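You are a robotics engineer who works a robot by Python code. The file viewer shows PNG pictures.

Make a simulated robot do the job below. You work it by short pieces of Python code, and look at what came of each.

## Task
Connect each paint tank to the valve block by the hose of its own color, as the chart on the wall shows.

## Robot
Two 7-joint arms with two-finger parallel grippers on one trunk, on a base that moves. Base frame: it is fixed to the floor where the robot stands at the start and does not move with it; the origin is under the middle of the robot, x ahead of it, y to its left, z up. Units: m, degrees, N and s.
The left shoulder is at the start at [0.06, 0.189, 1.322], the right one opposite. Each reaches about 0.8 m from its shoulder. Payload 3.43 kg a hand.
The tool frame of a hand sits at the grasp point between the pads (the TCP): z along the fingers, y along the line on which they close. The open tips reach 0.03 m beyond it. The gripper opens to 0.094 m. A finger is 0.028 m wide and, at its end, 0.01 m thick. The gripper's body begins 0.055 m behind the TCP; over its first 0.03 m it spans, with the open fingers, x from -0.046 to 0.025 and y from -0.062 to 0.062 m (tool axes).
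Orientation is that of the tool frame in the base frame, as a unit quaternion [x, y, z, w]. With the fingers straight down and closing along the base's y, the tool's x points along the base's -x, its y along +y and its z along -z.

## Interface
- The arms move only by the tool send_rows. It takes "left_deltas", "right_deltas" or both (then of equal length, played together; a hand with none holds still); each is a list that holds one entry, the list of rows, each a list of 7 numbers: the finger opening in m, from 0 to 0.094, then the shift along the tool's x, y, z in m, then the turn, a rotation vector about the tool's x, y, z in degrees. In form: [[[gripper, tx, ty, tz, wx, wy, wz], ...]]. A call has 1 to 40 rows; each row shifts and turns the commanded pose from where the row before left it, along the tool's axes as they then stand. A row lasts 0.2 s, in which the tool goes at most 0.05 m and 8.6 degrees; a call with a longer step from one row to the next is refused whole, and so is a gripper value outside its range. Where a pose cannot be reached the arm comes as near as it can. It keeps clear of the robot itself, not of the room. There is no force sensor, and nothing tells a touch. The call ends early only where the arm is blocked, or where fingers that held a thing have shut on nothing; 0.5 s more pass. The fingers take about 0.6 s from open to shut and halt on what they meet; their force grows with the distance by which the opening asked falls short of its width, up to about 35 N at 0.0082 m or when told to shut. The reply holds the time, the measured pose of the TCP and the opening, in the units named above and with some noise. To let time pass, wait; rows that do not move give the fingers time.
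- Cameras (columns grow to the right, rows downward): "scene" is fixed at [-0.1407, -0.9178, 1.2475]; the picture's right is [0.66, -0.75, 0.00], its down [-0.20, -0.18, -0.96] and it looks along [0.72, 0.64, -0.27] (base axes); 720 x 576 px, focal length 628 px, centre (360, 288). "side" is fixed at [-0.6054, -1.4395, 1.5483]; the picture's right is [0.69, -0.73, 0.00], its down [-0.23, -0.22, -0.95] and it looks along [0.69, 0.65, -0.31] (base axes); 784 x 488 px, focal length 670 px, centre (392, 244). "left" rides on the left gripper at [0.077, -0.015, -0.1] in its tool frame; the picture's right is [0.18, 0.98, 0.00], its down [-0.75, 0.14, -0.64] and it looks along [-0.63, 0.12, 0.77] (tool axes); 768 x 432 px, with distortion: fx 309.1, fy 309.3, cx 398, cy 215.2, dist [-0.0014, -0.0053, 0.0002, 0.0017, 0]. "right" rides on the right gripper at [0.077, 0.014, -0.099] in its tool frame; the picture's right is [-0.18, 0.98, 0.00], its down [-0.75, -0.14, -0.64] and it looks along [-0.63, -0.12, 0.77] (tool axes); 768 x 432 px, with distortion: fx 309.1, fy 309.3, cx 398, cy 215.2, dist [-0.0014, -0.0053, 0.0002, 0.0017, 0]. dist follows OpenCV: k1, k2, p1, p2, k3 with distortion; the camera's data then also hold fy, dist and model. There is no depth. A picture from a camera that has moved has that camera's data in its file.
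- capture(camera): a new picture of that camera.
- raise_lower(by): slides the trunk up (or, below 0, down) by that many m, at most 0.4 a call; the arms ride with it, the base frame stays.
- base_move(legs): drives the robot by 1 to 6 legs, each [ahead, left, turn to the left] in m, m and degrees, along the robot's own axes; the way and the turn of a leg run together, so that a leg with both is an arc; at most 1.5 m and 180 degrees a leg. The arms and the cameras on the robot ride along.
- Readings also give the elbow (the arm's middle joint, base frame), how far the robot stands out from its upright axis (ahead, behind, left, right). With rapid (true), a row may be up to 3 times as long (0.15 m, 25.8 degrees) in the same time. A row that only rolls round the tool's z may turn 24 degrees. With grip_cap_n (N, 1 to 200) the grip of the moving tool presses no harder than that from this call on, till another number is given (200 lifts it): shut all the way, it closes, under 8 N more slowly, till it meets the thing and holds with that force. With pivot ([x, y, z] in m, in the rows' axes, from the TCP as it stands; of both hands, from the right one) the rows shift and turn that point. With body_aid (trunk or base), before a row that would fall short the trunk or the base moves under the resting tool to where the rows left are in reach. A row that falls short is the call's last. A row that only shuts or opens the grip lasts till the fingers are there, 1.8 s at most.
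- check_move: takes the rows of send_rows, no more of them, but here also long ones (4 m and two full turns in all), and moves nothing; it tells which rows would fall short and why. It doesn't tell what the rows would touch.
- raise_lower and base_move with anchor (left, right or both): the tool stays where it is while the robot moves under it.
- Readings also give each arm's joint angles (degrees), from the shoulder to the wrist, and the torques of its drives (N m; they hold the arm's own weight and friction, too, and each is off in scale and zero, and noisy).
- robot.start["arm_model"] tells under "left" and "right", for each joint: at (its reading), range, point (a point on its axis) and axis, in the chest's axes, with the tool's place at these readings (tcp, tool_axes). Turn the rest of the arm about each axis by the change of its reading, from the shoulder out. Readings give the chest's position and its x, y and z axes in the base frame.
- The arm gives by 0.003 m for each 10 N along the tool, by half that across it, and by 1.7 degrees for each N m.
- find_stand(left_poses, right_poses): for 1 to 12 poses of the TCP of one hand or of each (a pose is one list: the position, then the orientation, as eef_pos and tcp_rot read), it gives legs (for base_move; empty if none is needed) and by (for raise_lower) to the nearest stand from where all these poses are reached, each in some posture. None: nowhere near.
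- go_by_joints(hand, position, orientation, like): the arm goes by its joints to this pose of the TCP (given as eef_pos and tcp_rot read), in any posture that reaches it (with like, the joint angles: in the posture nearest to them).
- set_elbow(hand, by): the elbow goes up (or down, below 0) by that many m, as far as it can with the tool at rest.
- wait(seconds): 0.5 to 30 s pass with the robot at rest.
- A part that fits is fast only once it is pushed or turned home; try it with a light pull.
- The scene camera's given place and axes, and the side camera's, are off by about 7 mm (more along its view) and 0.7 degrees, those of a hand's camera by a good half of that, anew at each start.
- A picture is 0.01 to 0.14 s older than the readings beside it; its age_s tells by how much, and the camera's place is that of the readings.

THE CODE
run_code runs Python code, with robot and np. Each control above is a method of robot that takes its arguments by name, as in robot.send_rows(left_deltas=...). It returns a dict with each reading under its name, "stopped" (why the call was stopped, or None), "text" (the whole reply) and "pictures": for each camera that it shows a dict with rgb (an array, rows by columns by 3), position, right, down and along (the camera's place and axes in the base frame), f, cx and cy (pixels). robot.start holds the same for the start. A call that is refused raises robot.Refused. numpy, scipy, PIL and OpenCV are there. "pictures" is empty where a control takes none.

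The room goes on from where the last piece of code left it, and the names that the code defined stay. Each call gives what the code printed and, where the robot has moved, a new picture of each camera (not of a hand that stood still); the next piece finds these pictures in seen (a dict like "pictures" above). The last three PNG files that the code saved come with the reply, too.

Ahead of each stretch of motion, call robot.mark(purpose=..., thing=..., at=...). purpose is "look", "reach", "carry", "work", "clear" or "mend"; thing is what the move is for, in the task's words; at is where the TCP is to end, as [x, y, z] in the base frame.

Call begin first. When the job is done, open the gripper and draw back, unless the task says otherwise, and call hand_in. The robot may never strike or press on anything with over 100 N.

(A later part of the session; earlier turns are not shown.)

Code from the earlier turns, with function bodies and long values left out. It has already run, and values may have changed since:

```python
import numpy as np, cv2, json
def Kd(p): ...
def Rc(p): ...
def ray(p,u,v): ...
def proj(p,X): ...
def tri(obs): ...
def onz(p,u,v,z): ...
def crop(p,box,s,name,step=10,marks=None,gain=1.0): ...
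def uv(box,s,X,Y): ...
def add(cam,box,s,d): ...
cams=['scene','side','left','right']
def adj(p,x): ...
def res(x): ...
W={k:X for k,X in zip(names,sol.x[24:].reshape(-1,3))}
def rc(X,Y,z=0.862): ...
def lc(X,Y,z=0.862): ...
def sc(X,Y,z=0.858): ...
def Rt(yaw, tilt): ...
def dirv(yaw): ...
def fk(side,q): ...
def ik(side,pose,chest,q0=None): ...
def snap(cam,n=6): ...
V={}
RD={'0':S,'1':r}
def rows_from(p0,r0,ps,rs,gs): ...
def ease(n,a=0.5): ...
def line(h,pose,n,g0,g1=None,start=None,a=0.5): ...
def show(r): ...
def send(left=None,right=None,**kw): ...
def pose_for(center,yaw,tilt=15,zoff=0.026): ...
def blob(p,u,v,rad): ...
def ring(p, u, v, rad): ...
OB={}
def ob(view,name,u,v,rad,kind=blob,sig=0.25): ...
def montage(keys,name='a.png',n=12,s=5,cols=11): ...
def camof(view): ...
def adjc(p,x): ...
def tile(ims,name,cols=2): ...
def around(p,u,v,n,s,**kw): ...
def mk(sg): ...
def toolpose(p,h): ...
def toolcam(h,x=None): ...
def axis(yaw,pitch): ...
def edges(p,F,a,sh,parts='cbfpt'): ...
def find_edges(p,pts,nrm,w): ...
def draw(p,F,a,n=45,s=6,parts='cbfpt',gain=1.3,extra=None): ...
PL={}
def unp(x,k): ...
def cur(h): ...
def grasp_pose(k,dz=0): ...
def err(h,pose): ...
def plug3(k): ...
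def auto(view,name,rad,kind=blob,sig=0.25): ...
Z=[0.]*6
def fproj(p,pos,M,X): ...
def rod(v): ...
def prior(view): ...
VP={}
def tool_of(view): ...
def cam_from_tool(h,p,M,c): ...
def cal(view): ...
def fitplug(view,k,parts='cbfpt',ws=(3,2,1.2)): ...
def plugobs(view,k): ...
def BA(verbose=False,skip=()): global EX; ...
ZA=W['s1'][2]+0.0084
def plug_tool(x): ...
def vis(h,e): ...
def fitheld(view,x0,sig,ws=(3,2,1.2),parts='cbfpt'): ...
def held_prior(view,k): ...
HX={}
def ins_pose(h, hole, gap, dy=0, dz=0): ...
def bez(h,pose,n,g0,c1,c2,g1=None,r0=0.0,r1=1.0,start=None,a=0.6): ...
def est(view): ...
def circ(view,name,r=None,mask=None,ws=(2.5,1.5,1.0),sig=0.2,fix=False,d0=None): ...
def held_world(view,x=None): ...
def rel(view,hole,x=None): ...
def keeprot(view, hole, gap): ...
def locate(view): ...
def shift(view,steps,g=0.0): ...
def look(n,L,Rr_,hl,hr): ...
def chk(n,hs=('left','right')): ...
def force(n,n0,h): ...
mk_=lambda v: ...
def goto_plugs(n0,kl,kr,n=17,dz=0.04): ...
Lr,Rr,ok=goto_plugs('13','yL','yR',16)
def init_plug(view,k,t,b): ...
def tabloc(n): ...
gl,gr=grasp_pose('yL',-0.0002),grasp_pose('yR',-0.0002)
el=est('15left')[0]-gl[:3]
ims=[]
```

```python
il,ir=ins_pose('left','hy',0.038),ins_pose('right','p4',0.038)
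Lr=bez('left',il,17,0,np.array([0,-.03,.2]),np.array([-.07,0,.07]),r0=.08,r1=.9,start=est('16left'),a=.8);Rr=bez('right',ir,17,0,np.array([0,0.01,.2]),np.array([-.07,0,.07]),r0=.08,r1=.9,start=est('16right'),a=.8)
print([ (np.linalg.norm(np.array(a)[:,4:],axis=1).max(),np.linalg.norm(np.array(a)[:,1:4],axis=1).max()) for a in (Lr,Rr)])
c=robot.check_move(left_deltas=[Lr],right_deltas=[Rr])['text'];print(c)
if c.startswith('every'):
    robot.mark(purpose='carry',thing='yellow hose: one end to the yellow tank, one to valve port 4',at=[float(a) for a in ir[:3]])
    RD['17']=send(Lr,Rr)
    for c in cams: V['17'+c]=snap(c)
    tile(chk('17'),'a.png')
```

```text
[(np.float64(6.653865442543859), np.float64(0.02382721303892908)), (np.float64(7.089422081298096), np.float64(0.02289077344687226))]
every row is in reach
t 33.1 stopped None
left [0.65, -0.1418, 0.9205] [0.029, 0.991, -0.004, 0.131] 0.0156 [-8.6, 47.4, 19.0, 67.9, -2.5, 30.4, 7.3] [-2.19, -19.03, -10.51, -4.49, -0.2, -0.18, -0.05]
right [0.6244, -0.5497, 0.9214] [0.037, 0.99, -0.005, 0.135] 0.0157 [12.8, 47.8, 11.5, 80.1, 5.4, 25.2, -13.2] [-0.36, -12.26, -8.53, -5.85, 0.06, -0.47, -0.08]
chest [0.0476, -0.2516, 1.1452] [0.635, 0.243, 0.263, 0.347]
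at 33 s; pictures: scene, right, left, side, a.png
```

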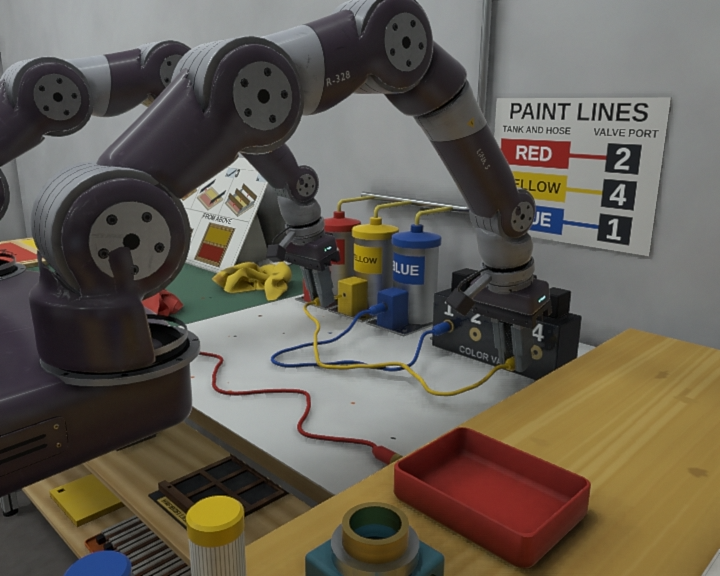

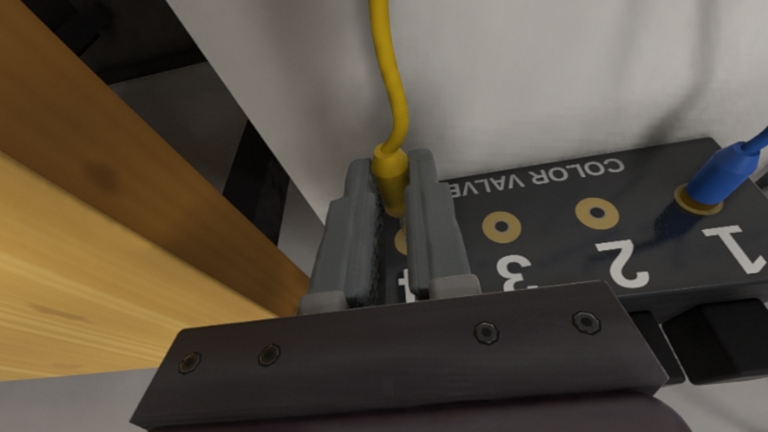

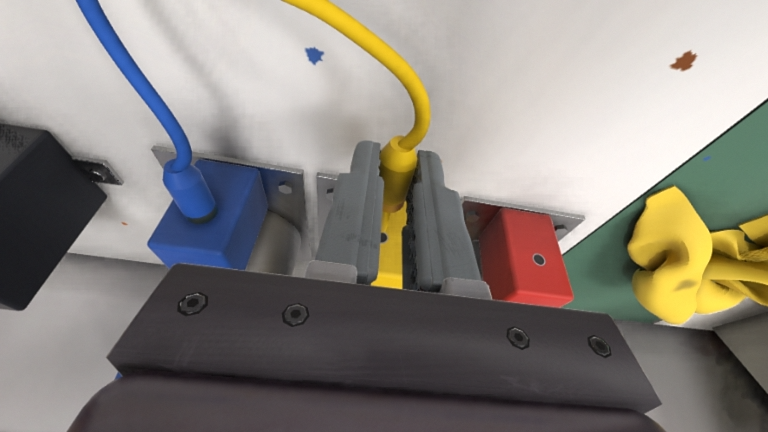

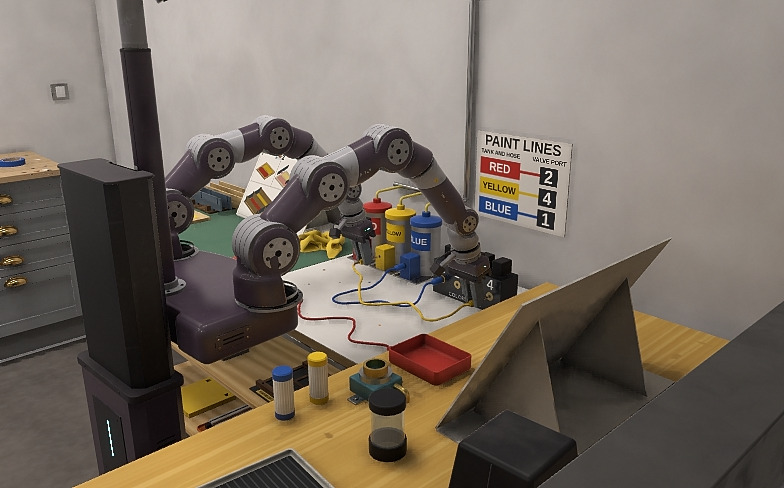

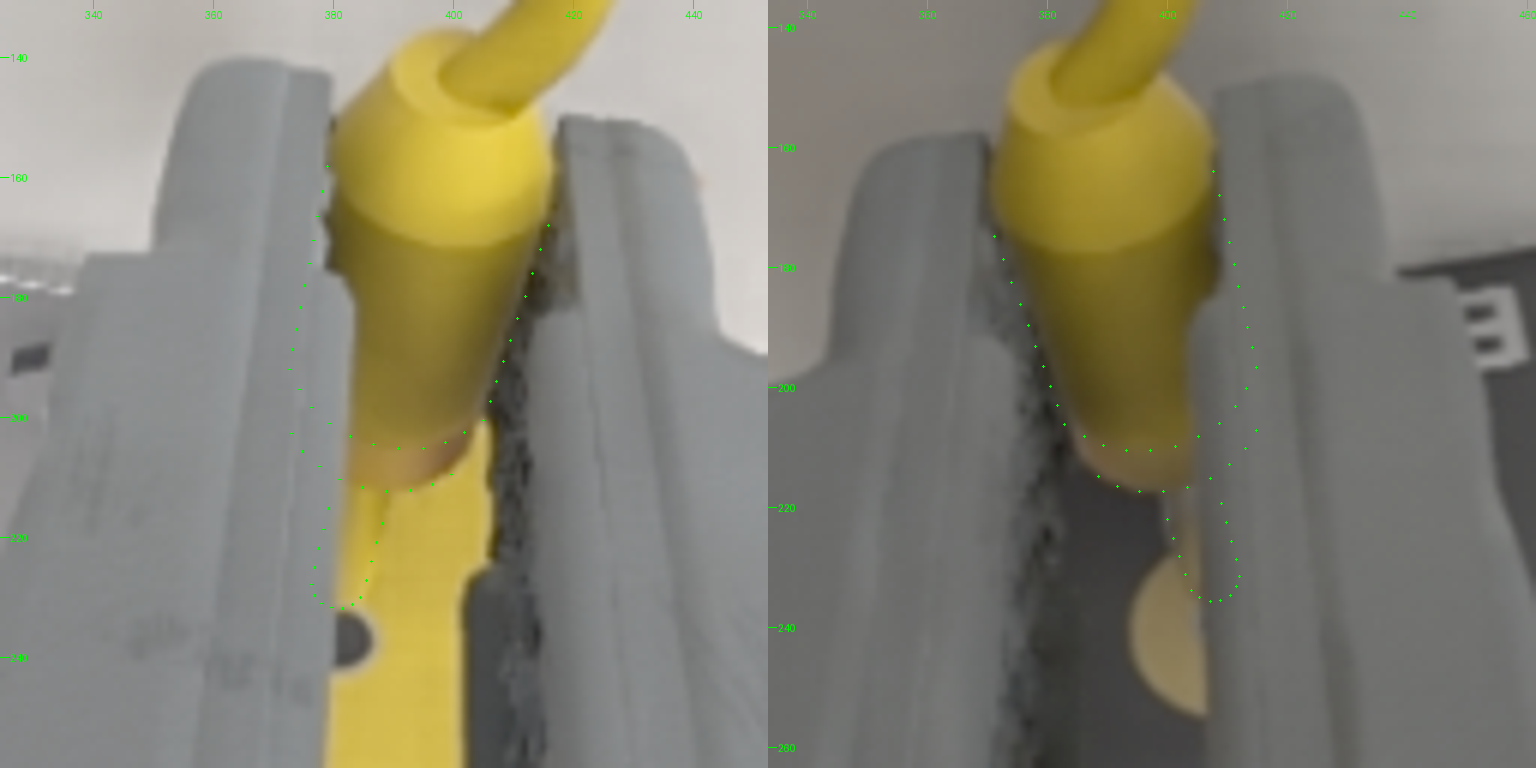

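```python
def look(n,L,Rr_,hl,hr):
    out={}
    for h,l,hole in (('left',L,hl),('right',Rr_,hr)):
        if not l: continue
        v=n+h; V[v]=snap(h)
        for f in l:
            u,w=proj(cal(v),W[f])
            if not(15<u<750 and 12<w<270): print('skip',f);continue
            if f[0]=='h': circ(v,f)
            elif f[0]=='p': circ(v,f,r=.0111,ws=(3,1.5,1))
            else: auto(v,f,dict(s7=14,s14=12,s1=18).get(f,5))
        locate(v); out[h]=rel(v,hole)
    return out
o=look('17',['hr','s7','s1','s12'],['p2','p3'],'hy','p4')
```

```text
17left hr [ 0.3  -0.49  3.43] 0.1
17left s7 [ 0.97 -0.45]
17left s1 [ 1.02 -0.59]
17left s12 [ 0.63 -0.56]
17left shift [ 0.13 -0.33  0.29] [-0.03 -0.04 -0.  ] res {'hr': [0.23, 0.04], 's7': [-0.1, -0.13], 's1': [-0.17, 0.09], 's12': [-0.02, 0.06]}
17left hy front [-38.46  -1.47   0.21] tip [-8.46 -1.44  0.29] yaw,pitch [0.08 0.16]
17right p2 [ 1.39  1.18 11.08] 0.07
17right p3 [ 1.84  1.1  11.06] 0.1
17right shift [-0.71 -0.81 -0.48] [-0.01  0.01  0.01] res {'p2': [0.14, -0.04], 'p3': [-0.27, -0.02]}
17right p4 front [-37.78  -0.56   0.32] tip [-7.78 -0.63  0.44] yaw,pitch [-0.15  0.24]
at 33 s; pictures: none, as the robot has not moved
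```

```python
robot.mark(purpose='work',thing='push the yellow plugs into the yellow tank and valve port 4',at=[float(a) for a in ins_pose('right','p4',0)[:3]])
RD['18']=send(shift('17left',[(3.4,1.3,-.2),(3,0,0),(3,0,0),(2.5,0,0),(2.5,0,0)]),shift('17right',[(2.8,.55,-.35),(3,0,0),(3,0,0),(2.5,0,0),(2.5,0,0)]))
o=look('18',['hr','s7','s1','s12'],['p2','p3'],'hy','p4')
force('18','17','left');force('18','17','right')
tile(chk('18'),'a.png')
```

```text
t 34.8 stopped None
left [0.6648, -0.1418, 0.9211] [0.031, 0.991, -0.005, 0.132] 0.0156 [-8.3, 50.7, 17.0, 64.0, -2.1, 32.9, 6.4] [-1.02, -19.56, -10.63, -4.54, -0.24, -0.16, -0.02]
right [0.6371, -0.5513, 0.9216] [0.036, 0.99, -0.004, 0.134] 0.0157 [12.5, 50.4, 10.2, 76.5, 5.0, 27.7, -12.6] [0.63, -13.52, -8.94, -6.38, -0.02, -0.64, -0.05]
chest [0.0477, -0.2515, 1.1452] [0.649, 0.243, 0.263, 0.347]
18left hr [-0.19  0.77  3.42] 0.11
18left s7 [ 2.36 -4.69]
18left s1 [0.99 0.52]
18left s12 [-0.48  0.24]
18left shift [ 0.27 -0.45  0.01] [-0.03  0.07  0.15] res {'hr': [0.68, -0.54], 's7': [-1.07, 4.06], 's1': [0.03, 0.07], 's12': [-0.04, -0.71]}
18left hy front [-23.92  -0.2    0.34] tip [ 6.08 -0.14  0.39] yaw,pitch [0.11 0.1 ]
18right p2 [ 0.31  1.93 11.13] 0.08
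18right p3 [ 0.39  1.73 11.1 ] 0.1
18right shift [-0.59 -0.02 -0.77] [-0.02  0.01  0.01] res {'p2': [0.03, -0.09], 'p3': [-0.05, 0.01]}
18right p4 front [-25.42  -0.42  -0.24] tip [ 4.58 -0.43 -0.16] yaw,pitch [-0.01  0.15]
left push N [-0.5  2.   1.1] wrist only -0.1
right push N [-0.9 -1.6  2.1] wrist only 0.8
at 35 s; pictures: scene, right, left, side, a.png
```

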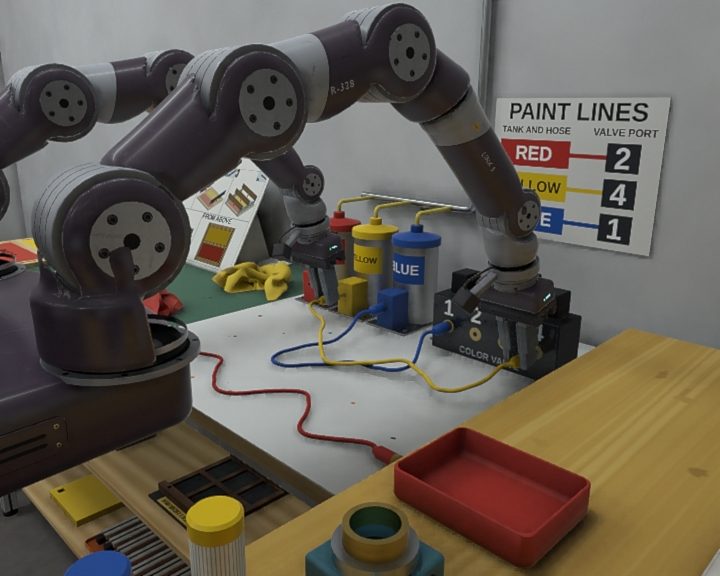

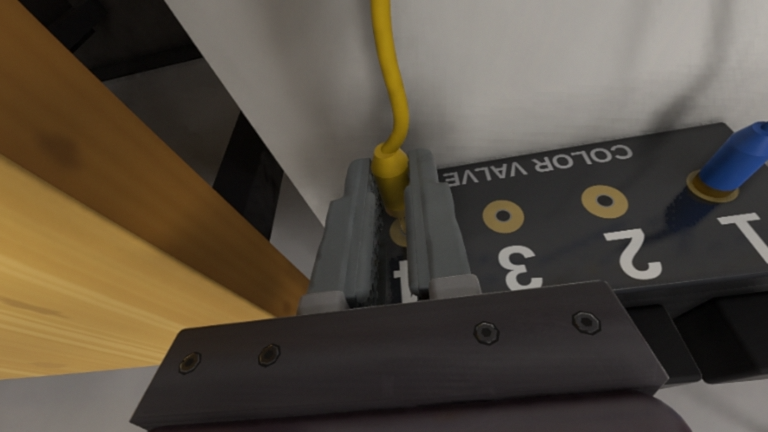

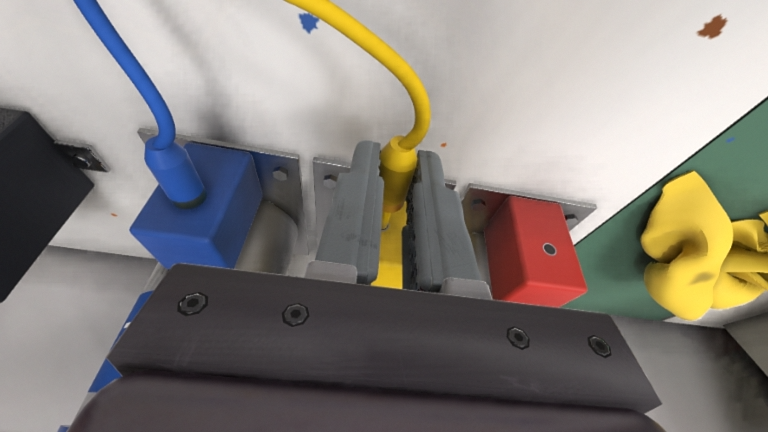

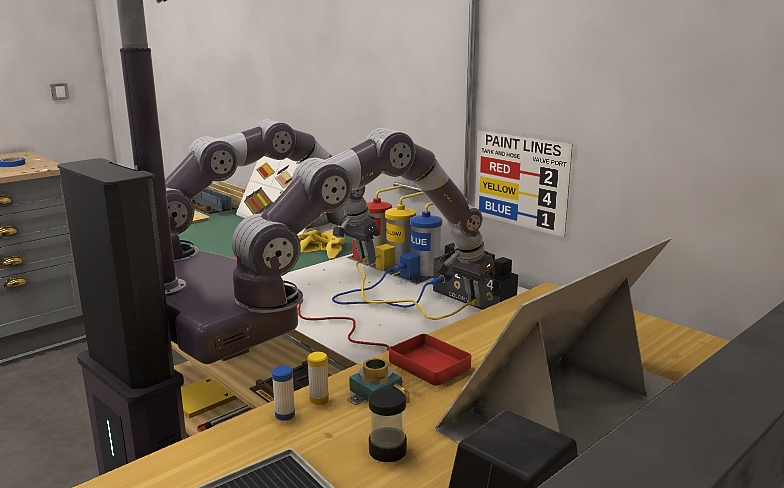

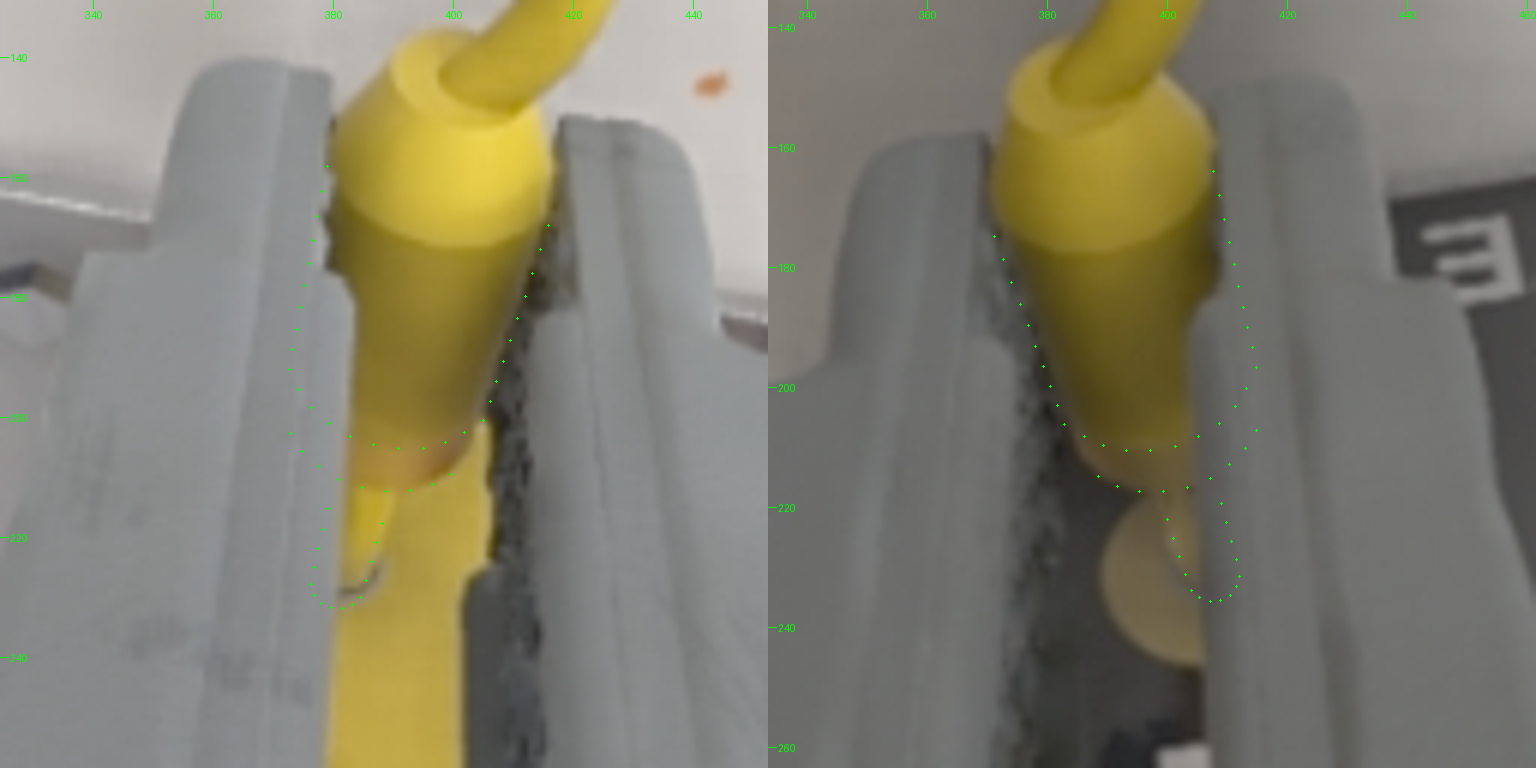

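```python
def stroke(tot,dy=0,dz=0):
    w=np.array([5,5.5,5.5,5,4,3,2.2,1.4]);w=w/w.sum()*tot
    return [(a,dy if i==0 else 0,dz if i==0 else 0) for i,a in enumerate(w)]
RD['19']=send(shift('18left',stroke(31.7)),shift('18right',stroke(32.8,dy=.3)))
o=look('19',['hr','s13','s12'],['p2','p3'],'hy','p4')
force('19','17','left');force('19','17','right')
tile(chk('19'),'a.png')
```

```text
t 37.0 stopped None
left [0.6904, -0.1435, 0.922] [0.031, 0.992, -0.005, 0.126] 0.0156 [-8.0, 59.5, 11.6, 53.6, -1.5, 40.8, 5.5] [0.19, -22.33, -15.13, -9.31, -0.49, -2.72, -0.06]
right [0.6626, -0.5526, 0.9204] [0.037, 0.991, -0.004, 0.128] 0.0157 [11.8, 57.8, 6.3, 66.5, 3.3, 35.1, -10.1] [-1.83, -15.65, -13.08, -13.53, 0.63, -3.07, -0.12]
chest [0.0426, -0.2515, 1.1451] [0.675, 0.243, 0.262, 0.349]
19left hr [-0.92  1.31  3.51] 0.11
19left s13 [-0.72  1.4 ]
19left s12 [4.29 0.44]
19left shift [-1.51  0.01  0.5 ] [-0.21 -0.01 -0.19] res {'hr': [-0.04, -0.3], 's13': [0.43, 0.43], 's12': [-0.63, 0.03]}
19left hy front [-0.3  -0.36  0.97] tip [29.7  -0.51  0.74] yaw,pitch [-0.29 -0.44]
19right p2 [-0.98  0.   11.05] 0.09
19right p3 [-0.36 -0.24 11.02] 0.1
19right shift [-0.29  0.1   0.38] [ 0.   -0.    0.02] res {'p2': [0.1, -0.08], 'p3': [-0.1, 0.09]}
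19right p4 front [ 0.3  -0.18 -0.16] tip [30.3  -0.28 -0.47] yaw,pitch [-0.18 -0.58]
left push N [13.2  2.1  0.5] wrist only 11.4
right push N [18.5 -0.9 -2. ] wrist only 11.8
at 37 s; pictures: scene, right, left, side, a.png
```

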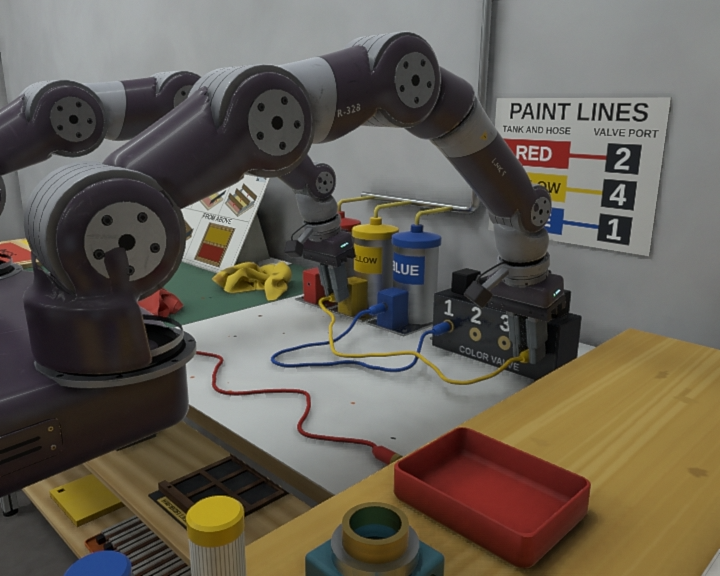

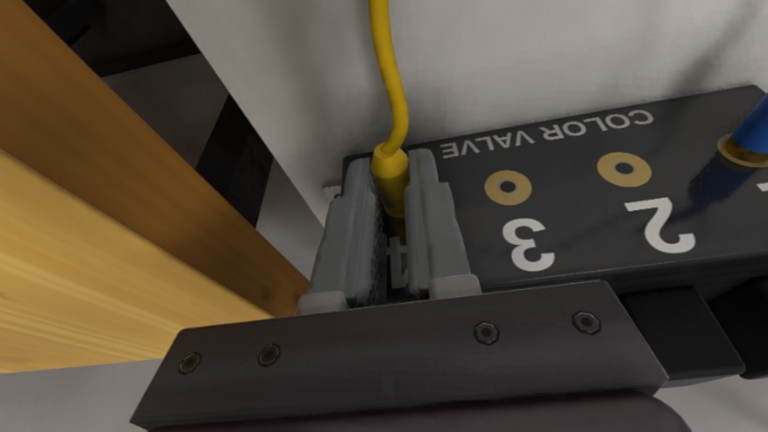

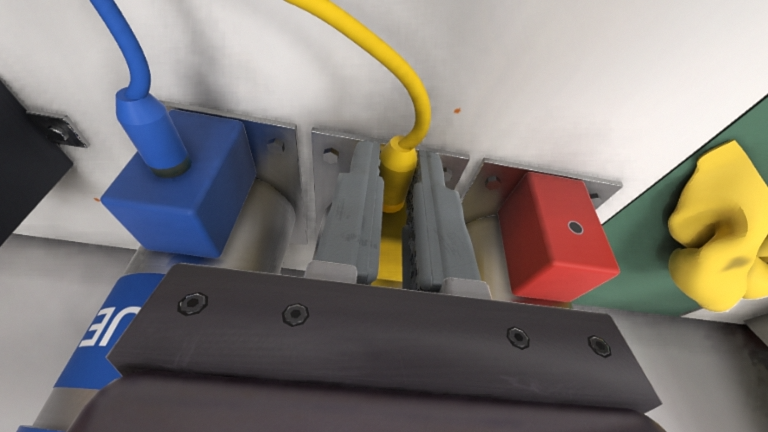

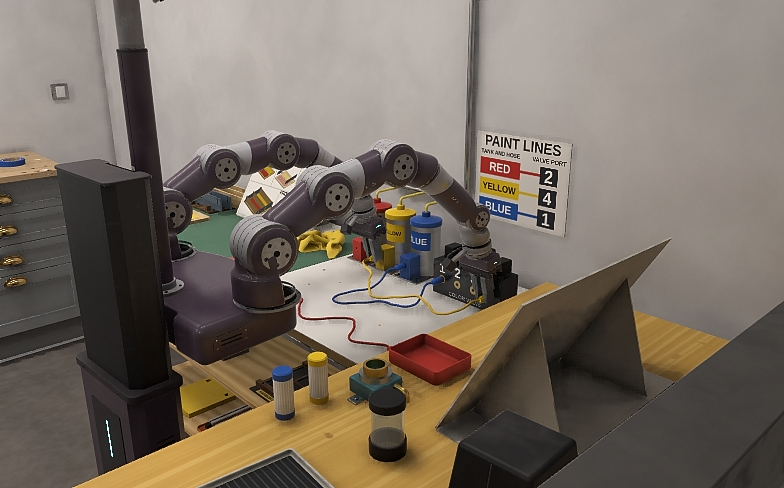

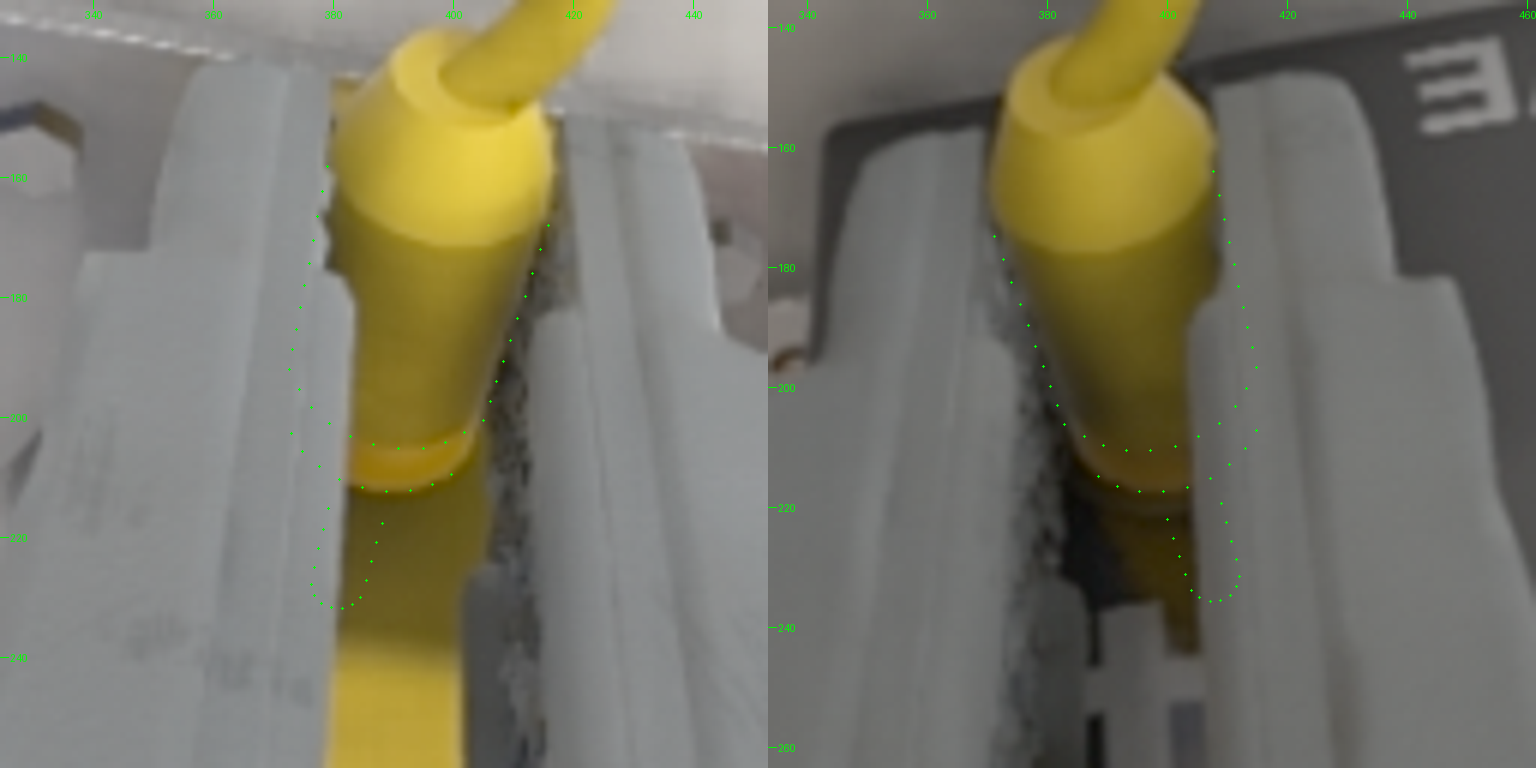

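```python
del OB[('19left','s12')];locate('19left');f,_,_=rel('19left','hy')
assert f[0]>-0.0006
robot.mark(purpose='work',thing='light pull on the yellow hose plugs',at=[float(a) for a in ins_pose('right','p4',0)[:3]])
RD['20']=send(shift('19left',[(-4.3,0,0),(-4,0,0),(-2.2,0,0)]),shift('19right',[(-4.3,0,0),(-4,0,0),(-2.2,0,0)]))
o=look('20',['hr','s13'],['p2','p3'],'hy','p4')
force('20','17','left');force('20','17','right')
```

```text
19left shift [-0.6   0.26 -0.43] [-0.01  0.01  0.02] res {'hr': [0.03, -0.06], 's13': [0.0, -0.0]}
19left hy front [0.58 0.13 0.03] tip [30.58  0.09 -0.22] yaw,pitch [-0.09 -0.47]
t 37.8 stopped None
left [0.6895, -0.1425, 0.9201] [0.031, 0.99, -0.005, 0.136] 0.0156 [-8.1, 56.3, 13.6, 57.1, -1.8, 37.2, 6.0] [-1.9, -18.21, -9.37, -3.41, -0.14, 1.11, -0.08]
right [0.662, -0.5521, 0.921] [0.037, 0.99, -0.004, 0.134] 0.0157 [12.0, 55.2, 7.6, 69.6, 3.8, 32.1, -10.7] [-0.27, -13.63, -9.01, -6.26, 0.04, -0.1, -0.08]
chest [0.0497, -0.2526, 1.1449] [0.673, 0.243, 0.262, 0.349]
20left hr [1.16 0.35 3.49] 0.13
20left s13 [1.22 0.76]
20left shift [-0.18 -0.7  -0.1 ] [ 0.    0.01 -0.01] res {'hr': [-0.05, 0.09], 's13': [-0.01, -0.18]}
20left hy front [ 0.77  0.29 -0.36] tip [30.77  0.3  -0.04] yaw,pitch [0.02 0.61]
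20right p2 [ 2.    1.26 11.15] 0.1
20right p3 [ 1.93  1.02 11.1 ] 0.15
20right shift [-0.4  -0.76 -0.54] [-0.02  0.01  0.01] res {'p2': [0.02, -0.1], 'p3': [-0.09, 0.06]}
20right p4 front [ 0.34 -0.18 -0.49] tip [30.34 -0.25 -0.42] yaw,pitch [-0.12  0.13]
left push N [-4.3  1.   0.6] wrist only -5.8
right push N [-2.   0.2  3. ] wrist only -1.7
at 38 s; pictures: scene, side
```

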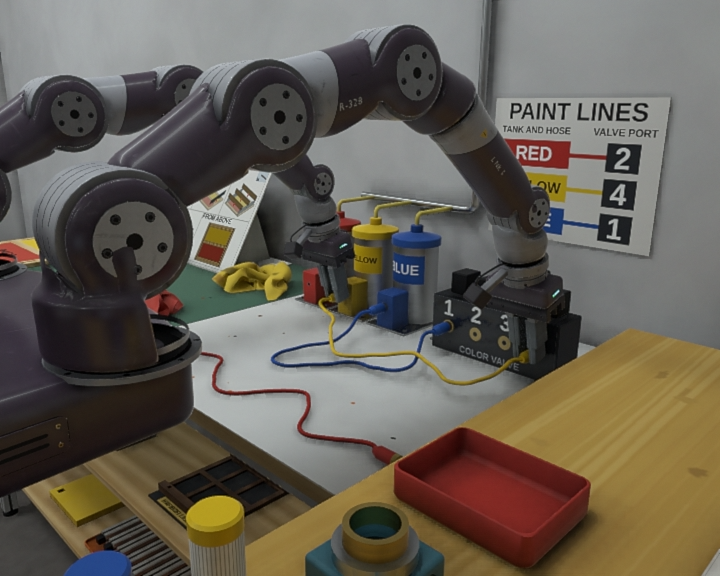

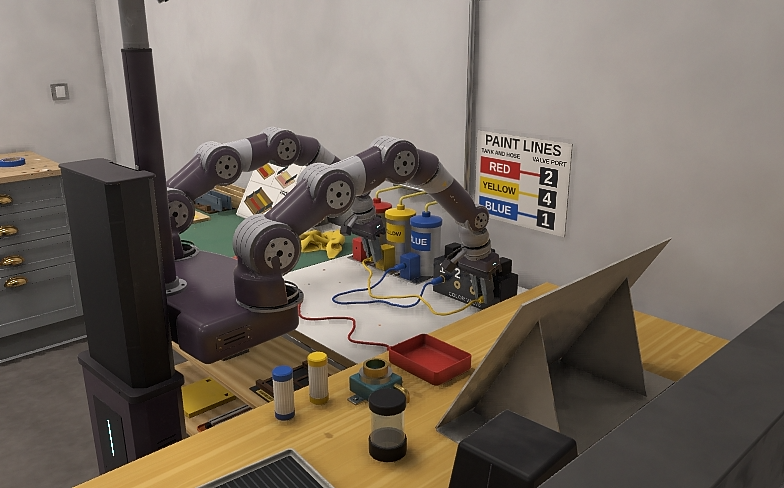

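```python
robot.mark(purpose='clear',thing='yellow hose',at=[float(a) for a in est('20right')[0]])
RD['21']=send([[0.036]+Z],[[0.036]+Z])
for c in ('left','right'): V['21'+c]=snap(c,3)
Lr,Rr,ok=goto_plugs('21','rL','rR',16)
if ok and min(RD['21']['left_opening'],RD['21']['right_opening'])>0.03:
    robot.mark(purpose='reach',thing='both ends of the red hose',at=[float(a) for a in grasp_pose('rR')[:3]])
    RD['22']=send(Lr,Rr)
    for c in cams: V['22'+c]=snap(c)
    tile([draw(cal('22left'),*plug3('rL'),n=70,s=5),draw(cal('22right'),*plug3('rR'),n=70,s=5)],'a.png')
```

```text
t 38.7 stopped None
left [0.6845, -0.1435, 0.9206] [0.031, 0.991, -0.001, 0.132] 0.0359 [-8.3, 56.1, 13.7, 57.4, -2.5, 37.5, 6.7] [-1.91, -20.36, -10.9, -4.8, -0.11, -0.16, -0.05]
right [0.6599, -0.551, 0.9208] [0.037, 0.99, -0.004, 0.133] 0.0357 [12.0, 55.0, 7.7, 69.9, 4.0, 32.1, -10.9] [-0.46, -13.51, -8.78, -6.05, 0.11, -0.44, -0.08]
chest [0.0476, -0.2514, 1.1452] [0.67, 0.243, 0.262, 0.348]
[(np.float64(7.753750353578097), np.float64(0.03292164330111262)), (np.float64(7.879992720053901), np.float64(0.03268715185864398))]
every row is in reach
t 42.3 stopped None
left [0.4018, -0.0345, 0.9238] [-0.679, 0.723, 0.085, 0.093] 0.0359 [-4.5, 6.1, 47.7, 106.1, -36.9, 24.7, 125.3] [-2.08, -11.56, -8.17, -2.42, -0.24, 0.36, -0.02]
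right [0.3635, -0.5267, 0.9235] [0.732, 0.669, -0.096, 0.09] 0.0357 [7.1, 2.7, 49.0, 111.7, -44.7, 21.8, 130.6] [-0.71, -6.49, -6.68, -3.02, -0.22, 0.02, -0.03]
chest [0.0464, -0.2511, 1.1395] [0.406, 0.243, 0.259, 0.305]
at 42 s; pictures: scene, right, left, side, a.png
```

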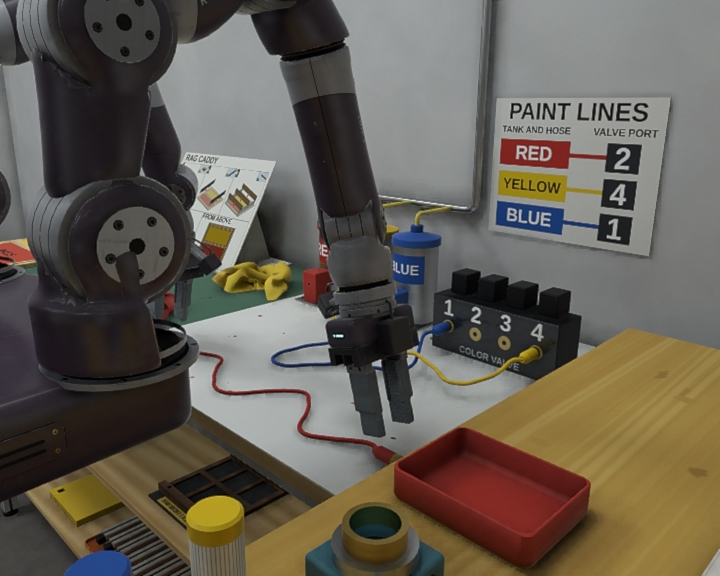

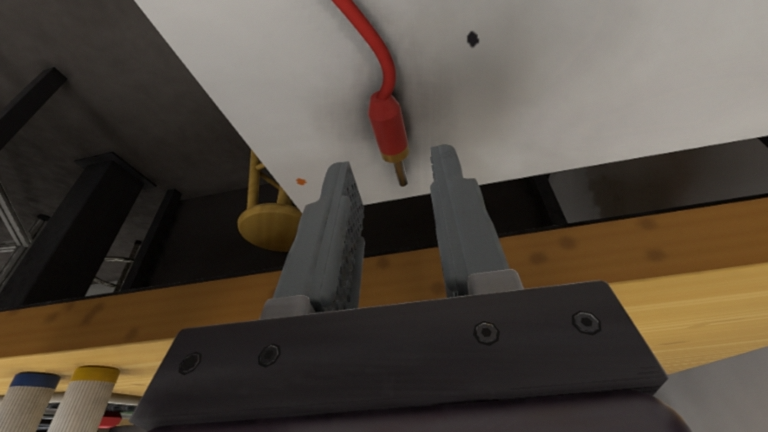

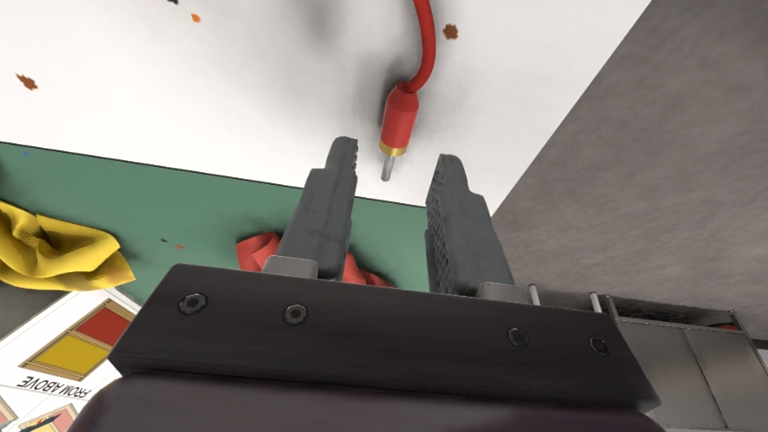

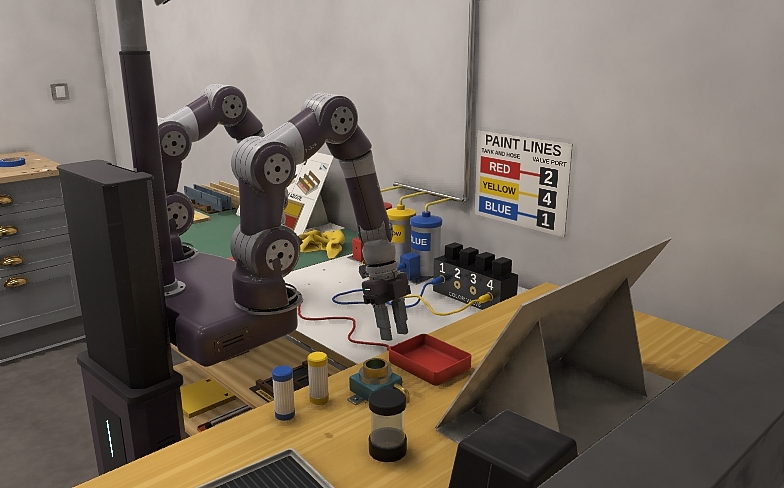

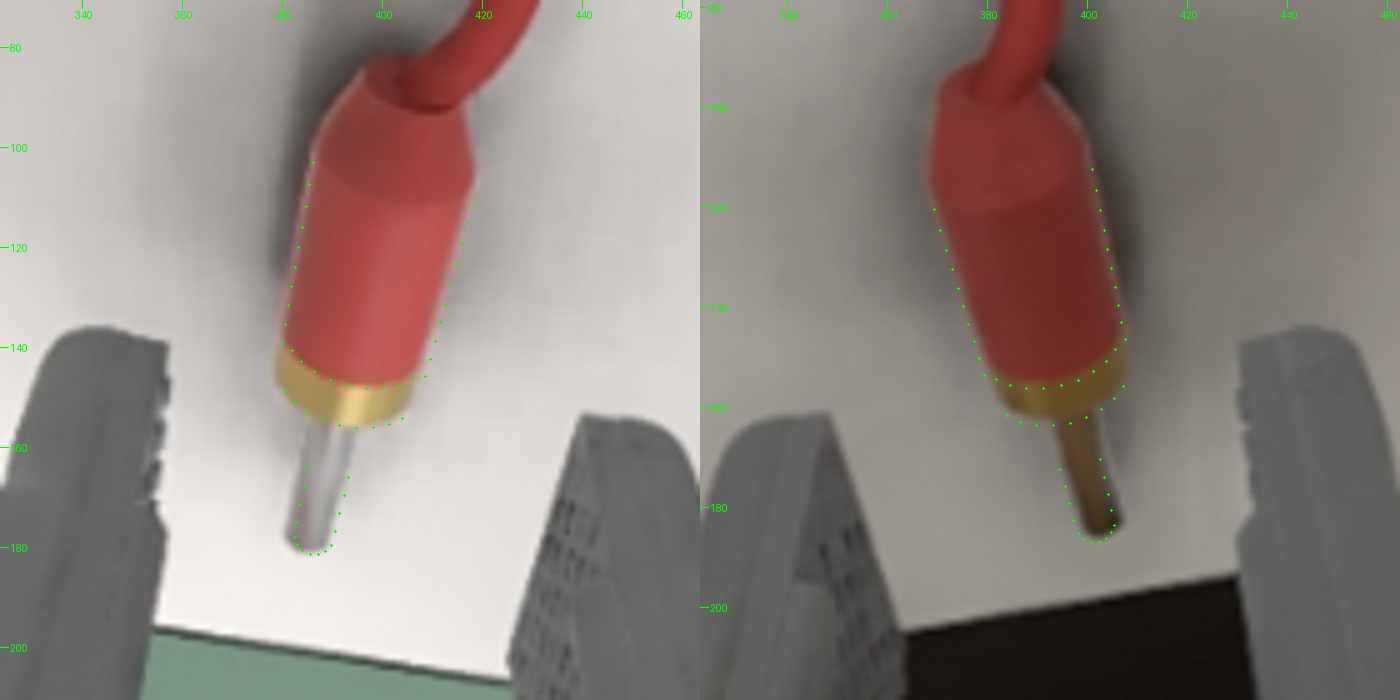

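```python
def tabloc(n,L=(('s1',15),('s8',8),('s4',11))):
    for f,r_ in L:
        u,v=proj(cal(n+'left'),W[f])
        if u>r_ and v>r_: auto(n+'left',f,r_)
    for f,r_ in (('s6',12),('s9',7)): auto(n+'right',f,r_)
    locate(n+'left');locate(n+'right')
tabloc('22')
for v,k in (('22left','rL'),('22right','rR')):
    x,e=fitplug(v,k);print(k,PL[k].round(4),x.round(4),e);PL[k]=x
assert max(np.abs(VP['22left'][:3]).max(),np.abs(VP['22right'][:3]).max())<0.0015
gl,gr=grasp_pose('rL',0.0),grasp_pose('rR',0.0)
robot.mark(purpose='reach',thing='both ends of the red hose',at=[float(a) for a in gr[:3]])
RD['23']=send(bez('left',gl,5,0.036,np.zeros(3),np.array([0,0,.02]),start=est('22left')),bez('right',gr,5,0.036,np.zeros(3),np.array([0,0,.02]),start=est('22right')))
for c in ('left','right'): V['23'+c]=snap(c)
print(est('23left')[0]-gl[:3],est('23right')[0]-gr[:3])
```

```text
22left s1 [0.08 0.36]
22left s8 [-0.56  0.36]
22left s4 [-1.76 -0.08]
22right s6 [ 0.74 -2.4 ]
22right s9 [-0.1  -0.98]
22left shift [-0.57 -0.29  0.43] [-0.01  0.02 -0.04] res {'s1': [0.01, -0.08], 's8': [-0.1, -0.02], 's4': [0.17, 0.11]}
22right shift [-0.4  -0.86  0.1 ] [-0.01 -0.   -0.01] res {'s6': [-0.04, 0.11], 's9': [0.02, -0.06]}
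rL [ 4.02400e-01 -1.15000e-02  8.62042e+01] [ 4.0260e-01 -1.1600e-02  8.5952e+01] 0.44372733927085306
rR [  0.3605  -0.5522 -95.4626] [  0.3607  -0.5521 -94.9248] 0.3888106434967038
t 43.8 stopped None
left [0.4003, -0.0361, 0.8835] [-0.674, 0.727, 0.091, 0.097] 0.0359 [-5.4, 9.7, 55.3, 99.3, -44.7, 22.1, 133.8] [-2.43, -11.88, -8.48, -2.21, -0.07, 0.42, -0.06]
right [0.3628, -0.526, 0.8841] [0.732, 0.669, -0.096, 0.086] 0.0357 [7.3, 5.1, 58.1, 104.2, -51.4, 19.0, 137.5] [-0.55, -6.74, -6.5, -2.66, -0.21, -0.02, -0.02]
chest [0.0464, -0.251, 1.1395] [0.406, 0.243, 0.26, 0.305]
[-0.00025526  0.00088926 -0.00097039] [0.00058534 0.00012847 0.00046436]
at 44 s; pictures: scene, right, left, side
```

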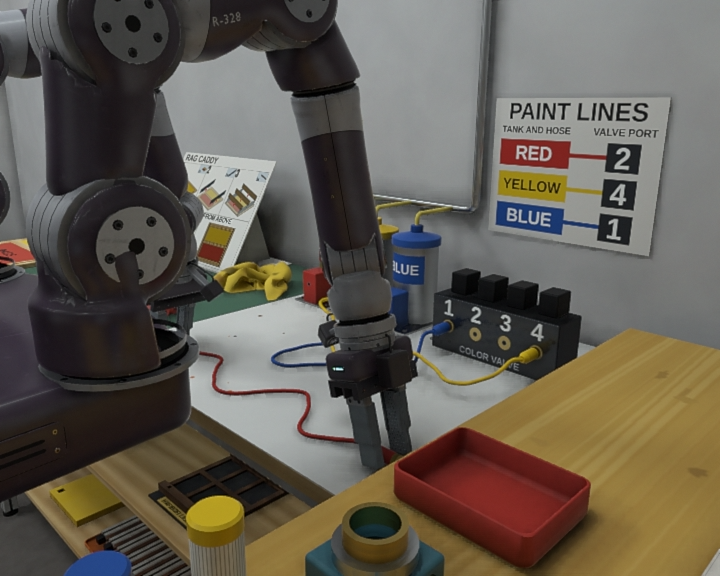

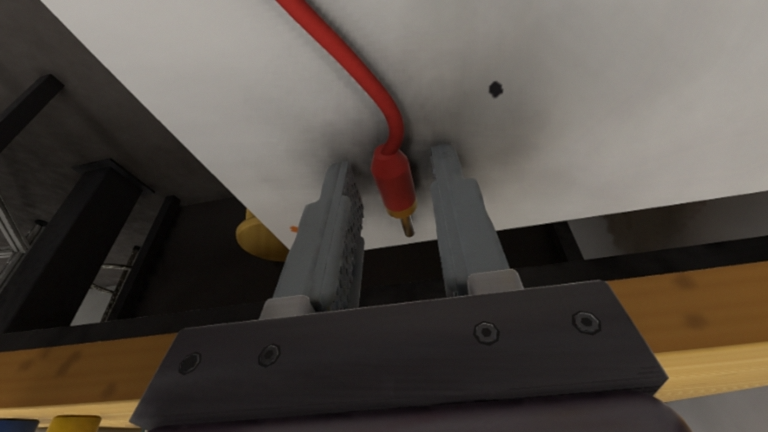

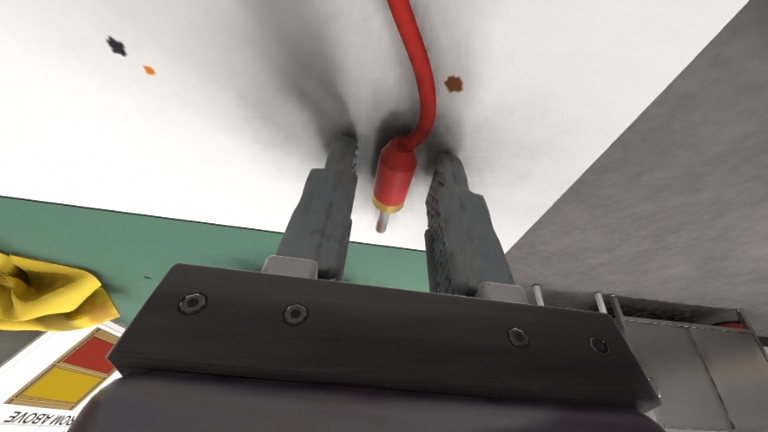

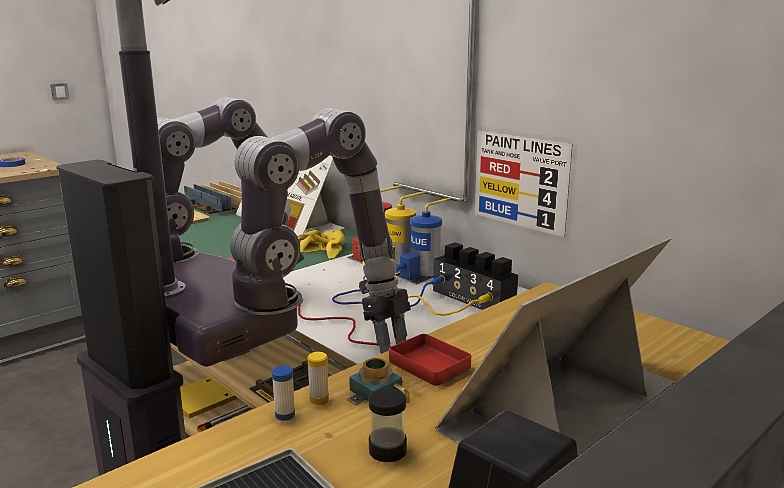

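```python
RD['24']=send([[0.0]+Z],[[0.0]+Z])
for c in cams: V['24'+c]=snap(c)
tabloc('24',(('s2',15),('s8',9),('s4',12)));ims=[]
for h,k in (('left','rL'),('right','rR')):
    HX[h],im=fitheld('24'+h,held_prior('24'+h,k),np.array([.0004,.0005,.0003,.5,.7]));ims.append(im)
tile(ims,'a.png')
for a,b in (((447,382),(438,314)),((415,353),(418,296)),((334,353),(371,296)),((505,367),(471,305))):
    print(tri([(cal('24scene'),)+a,(cal('24side'),)+b]), onz(cal('24scene'),*a,.853))
tile([crop(V['22scene'],(380,290,580,410),5,None),crop(V['22side'],(390,250,520,330),7,None)],'b.png')
```

```text
t 44.7 stopped None
left [0.3992, -0.037, 0.8843] [-0.674, 0.727, 0.091, 0.097] 0.0157 [-5.6, 9.7, 55.1, 99.4, -44.3, 22.2, 133.6] [-1.81, -11.48, -8.01, -2.26, -0.14, 0.43, -0.05]
right [0.3627, -0.5261, 0.8837] [0.732, 0.669, -0.097, 0.085] 0.0159 [7.3, 5.2, 58.3, 104.0, -51.5, 19.0, 137.5] [-0.55, -6.45, -6.7, -3.04, -0.09, 0.06, -0.03]
chest [0.0463, -0.2511, 1.1395] [0.406, 0.243, 0.26, 0.305]
24left s2 [3.57 0.21]
24left s8 [3.24 0.11]
24left s4 [ 1.36 -0.42]
24right s6 [ 1.65 -1.16]
24right s9 [ 0.03 -0.23]
24left shift [ 0.66 -0.28  0.73] [-0.01  0.   -0.04] res {'s2': [-0.02, -0.04], 's8': [-0.06, -0.08], 's4': [0.02, 0.16]}
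24right shift [-0.5  -0.56 -0.29] [-0.    0.    0.02] res {'s6': [-0.12, 0.02], 's9': [0.13, -0.01]}
prior [ 26.48  -0.05 -26.07] [ 0.22 -0.29]
24left F [ 26.49   0.32 -26.  ] yaw,pitch [-0.09  0.09] tip [ 56.49   0.27 -25.95] rms 1.03 17
prior [ 25.6    0.7  -25.74] [0.24 0.21]
24right F [ 25.45  -0.53 -25.81] yaw,pitch [-0.02  0.14] tip [ 55.45  -0.54 -25.74] rms 1.12 16
(array([ 0.62038878, -0.44645404,  0.83526791]), [array([-0. ,  0.3]), array([ 0. , -0.2])]) [ 0.58835211 -0.46674657  0.853     ]
(array([ 0.58186564, -0.41160198,  0.88628317]), [array([-0. , -0.1]), array([0. , 0.1])]) [ 0.6484884 -0.3639767  0.853    ]
(array([ 0.56343492, -0.26078016,  0.84975416]), [array([0.2, 0.5]), array([-0.1, -0.3])]) [ 0.55885028 -0.264626    0.853     ]
(array([ 0.65230348, -0.52578747,  0.87335351]), [array([0. , 0.1]), array([-0. , -0.1])]) [ 0.6961753  -0.50346372  0.853     ]
at 45 s; pictures: scene, right, left, side, a.png, b.png
```

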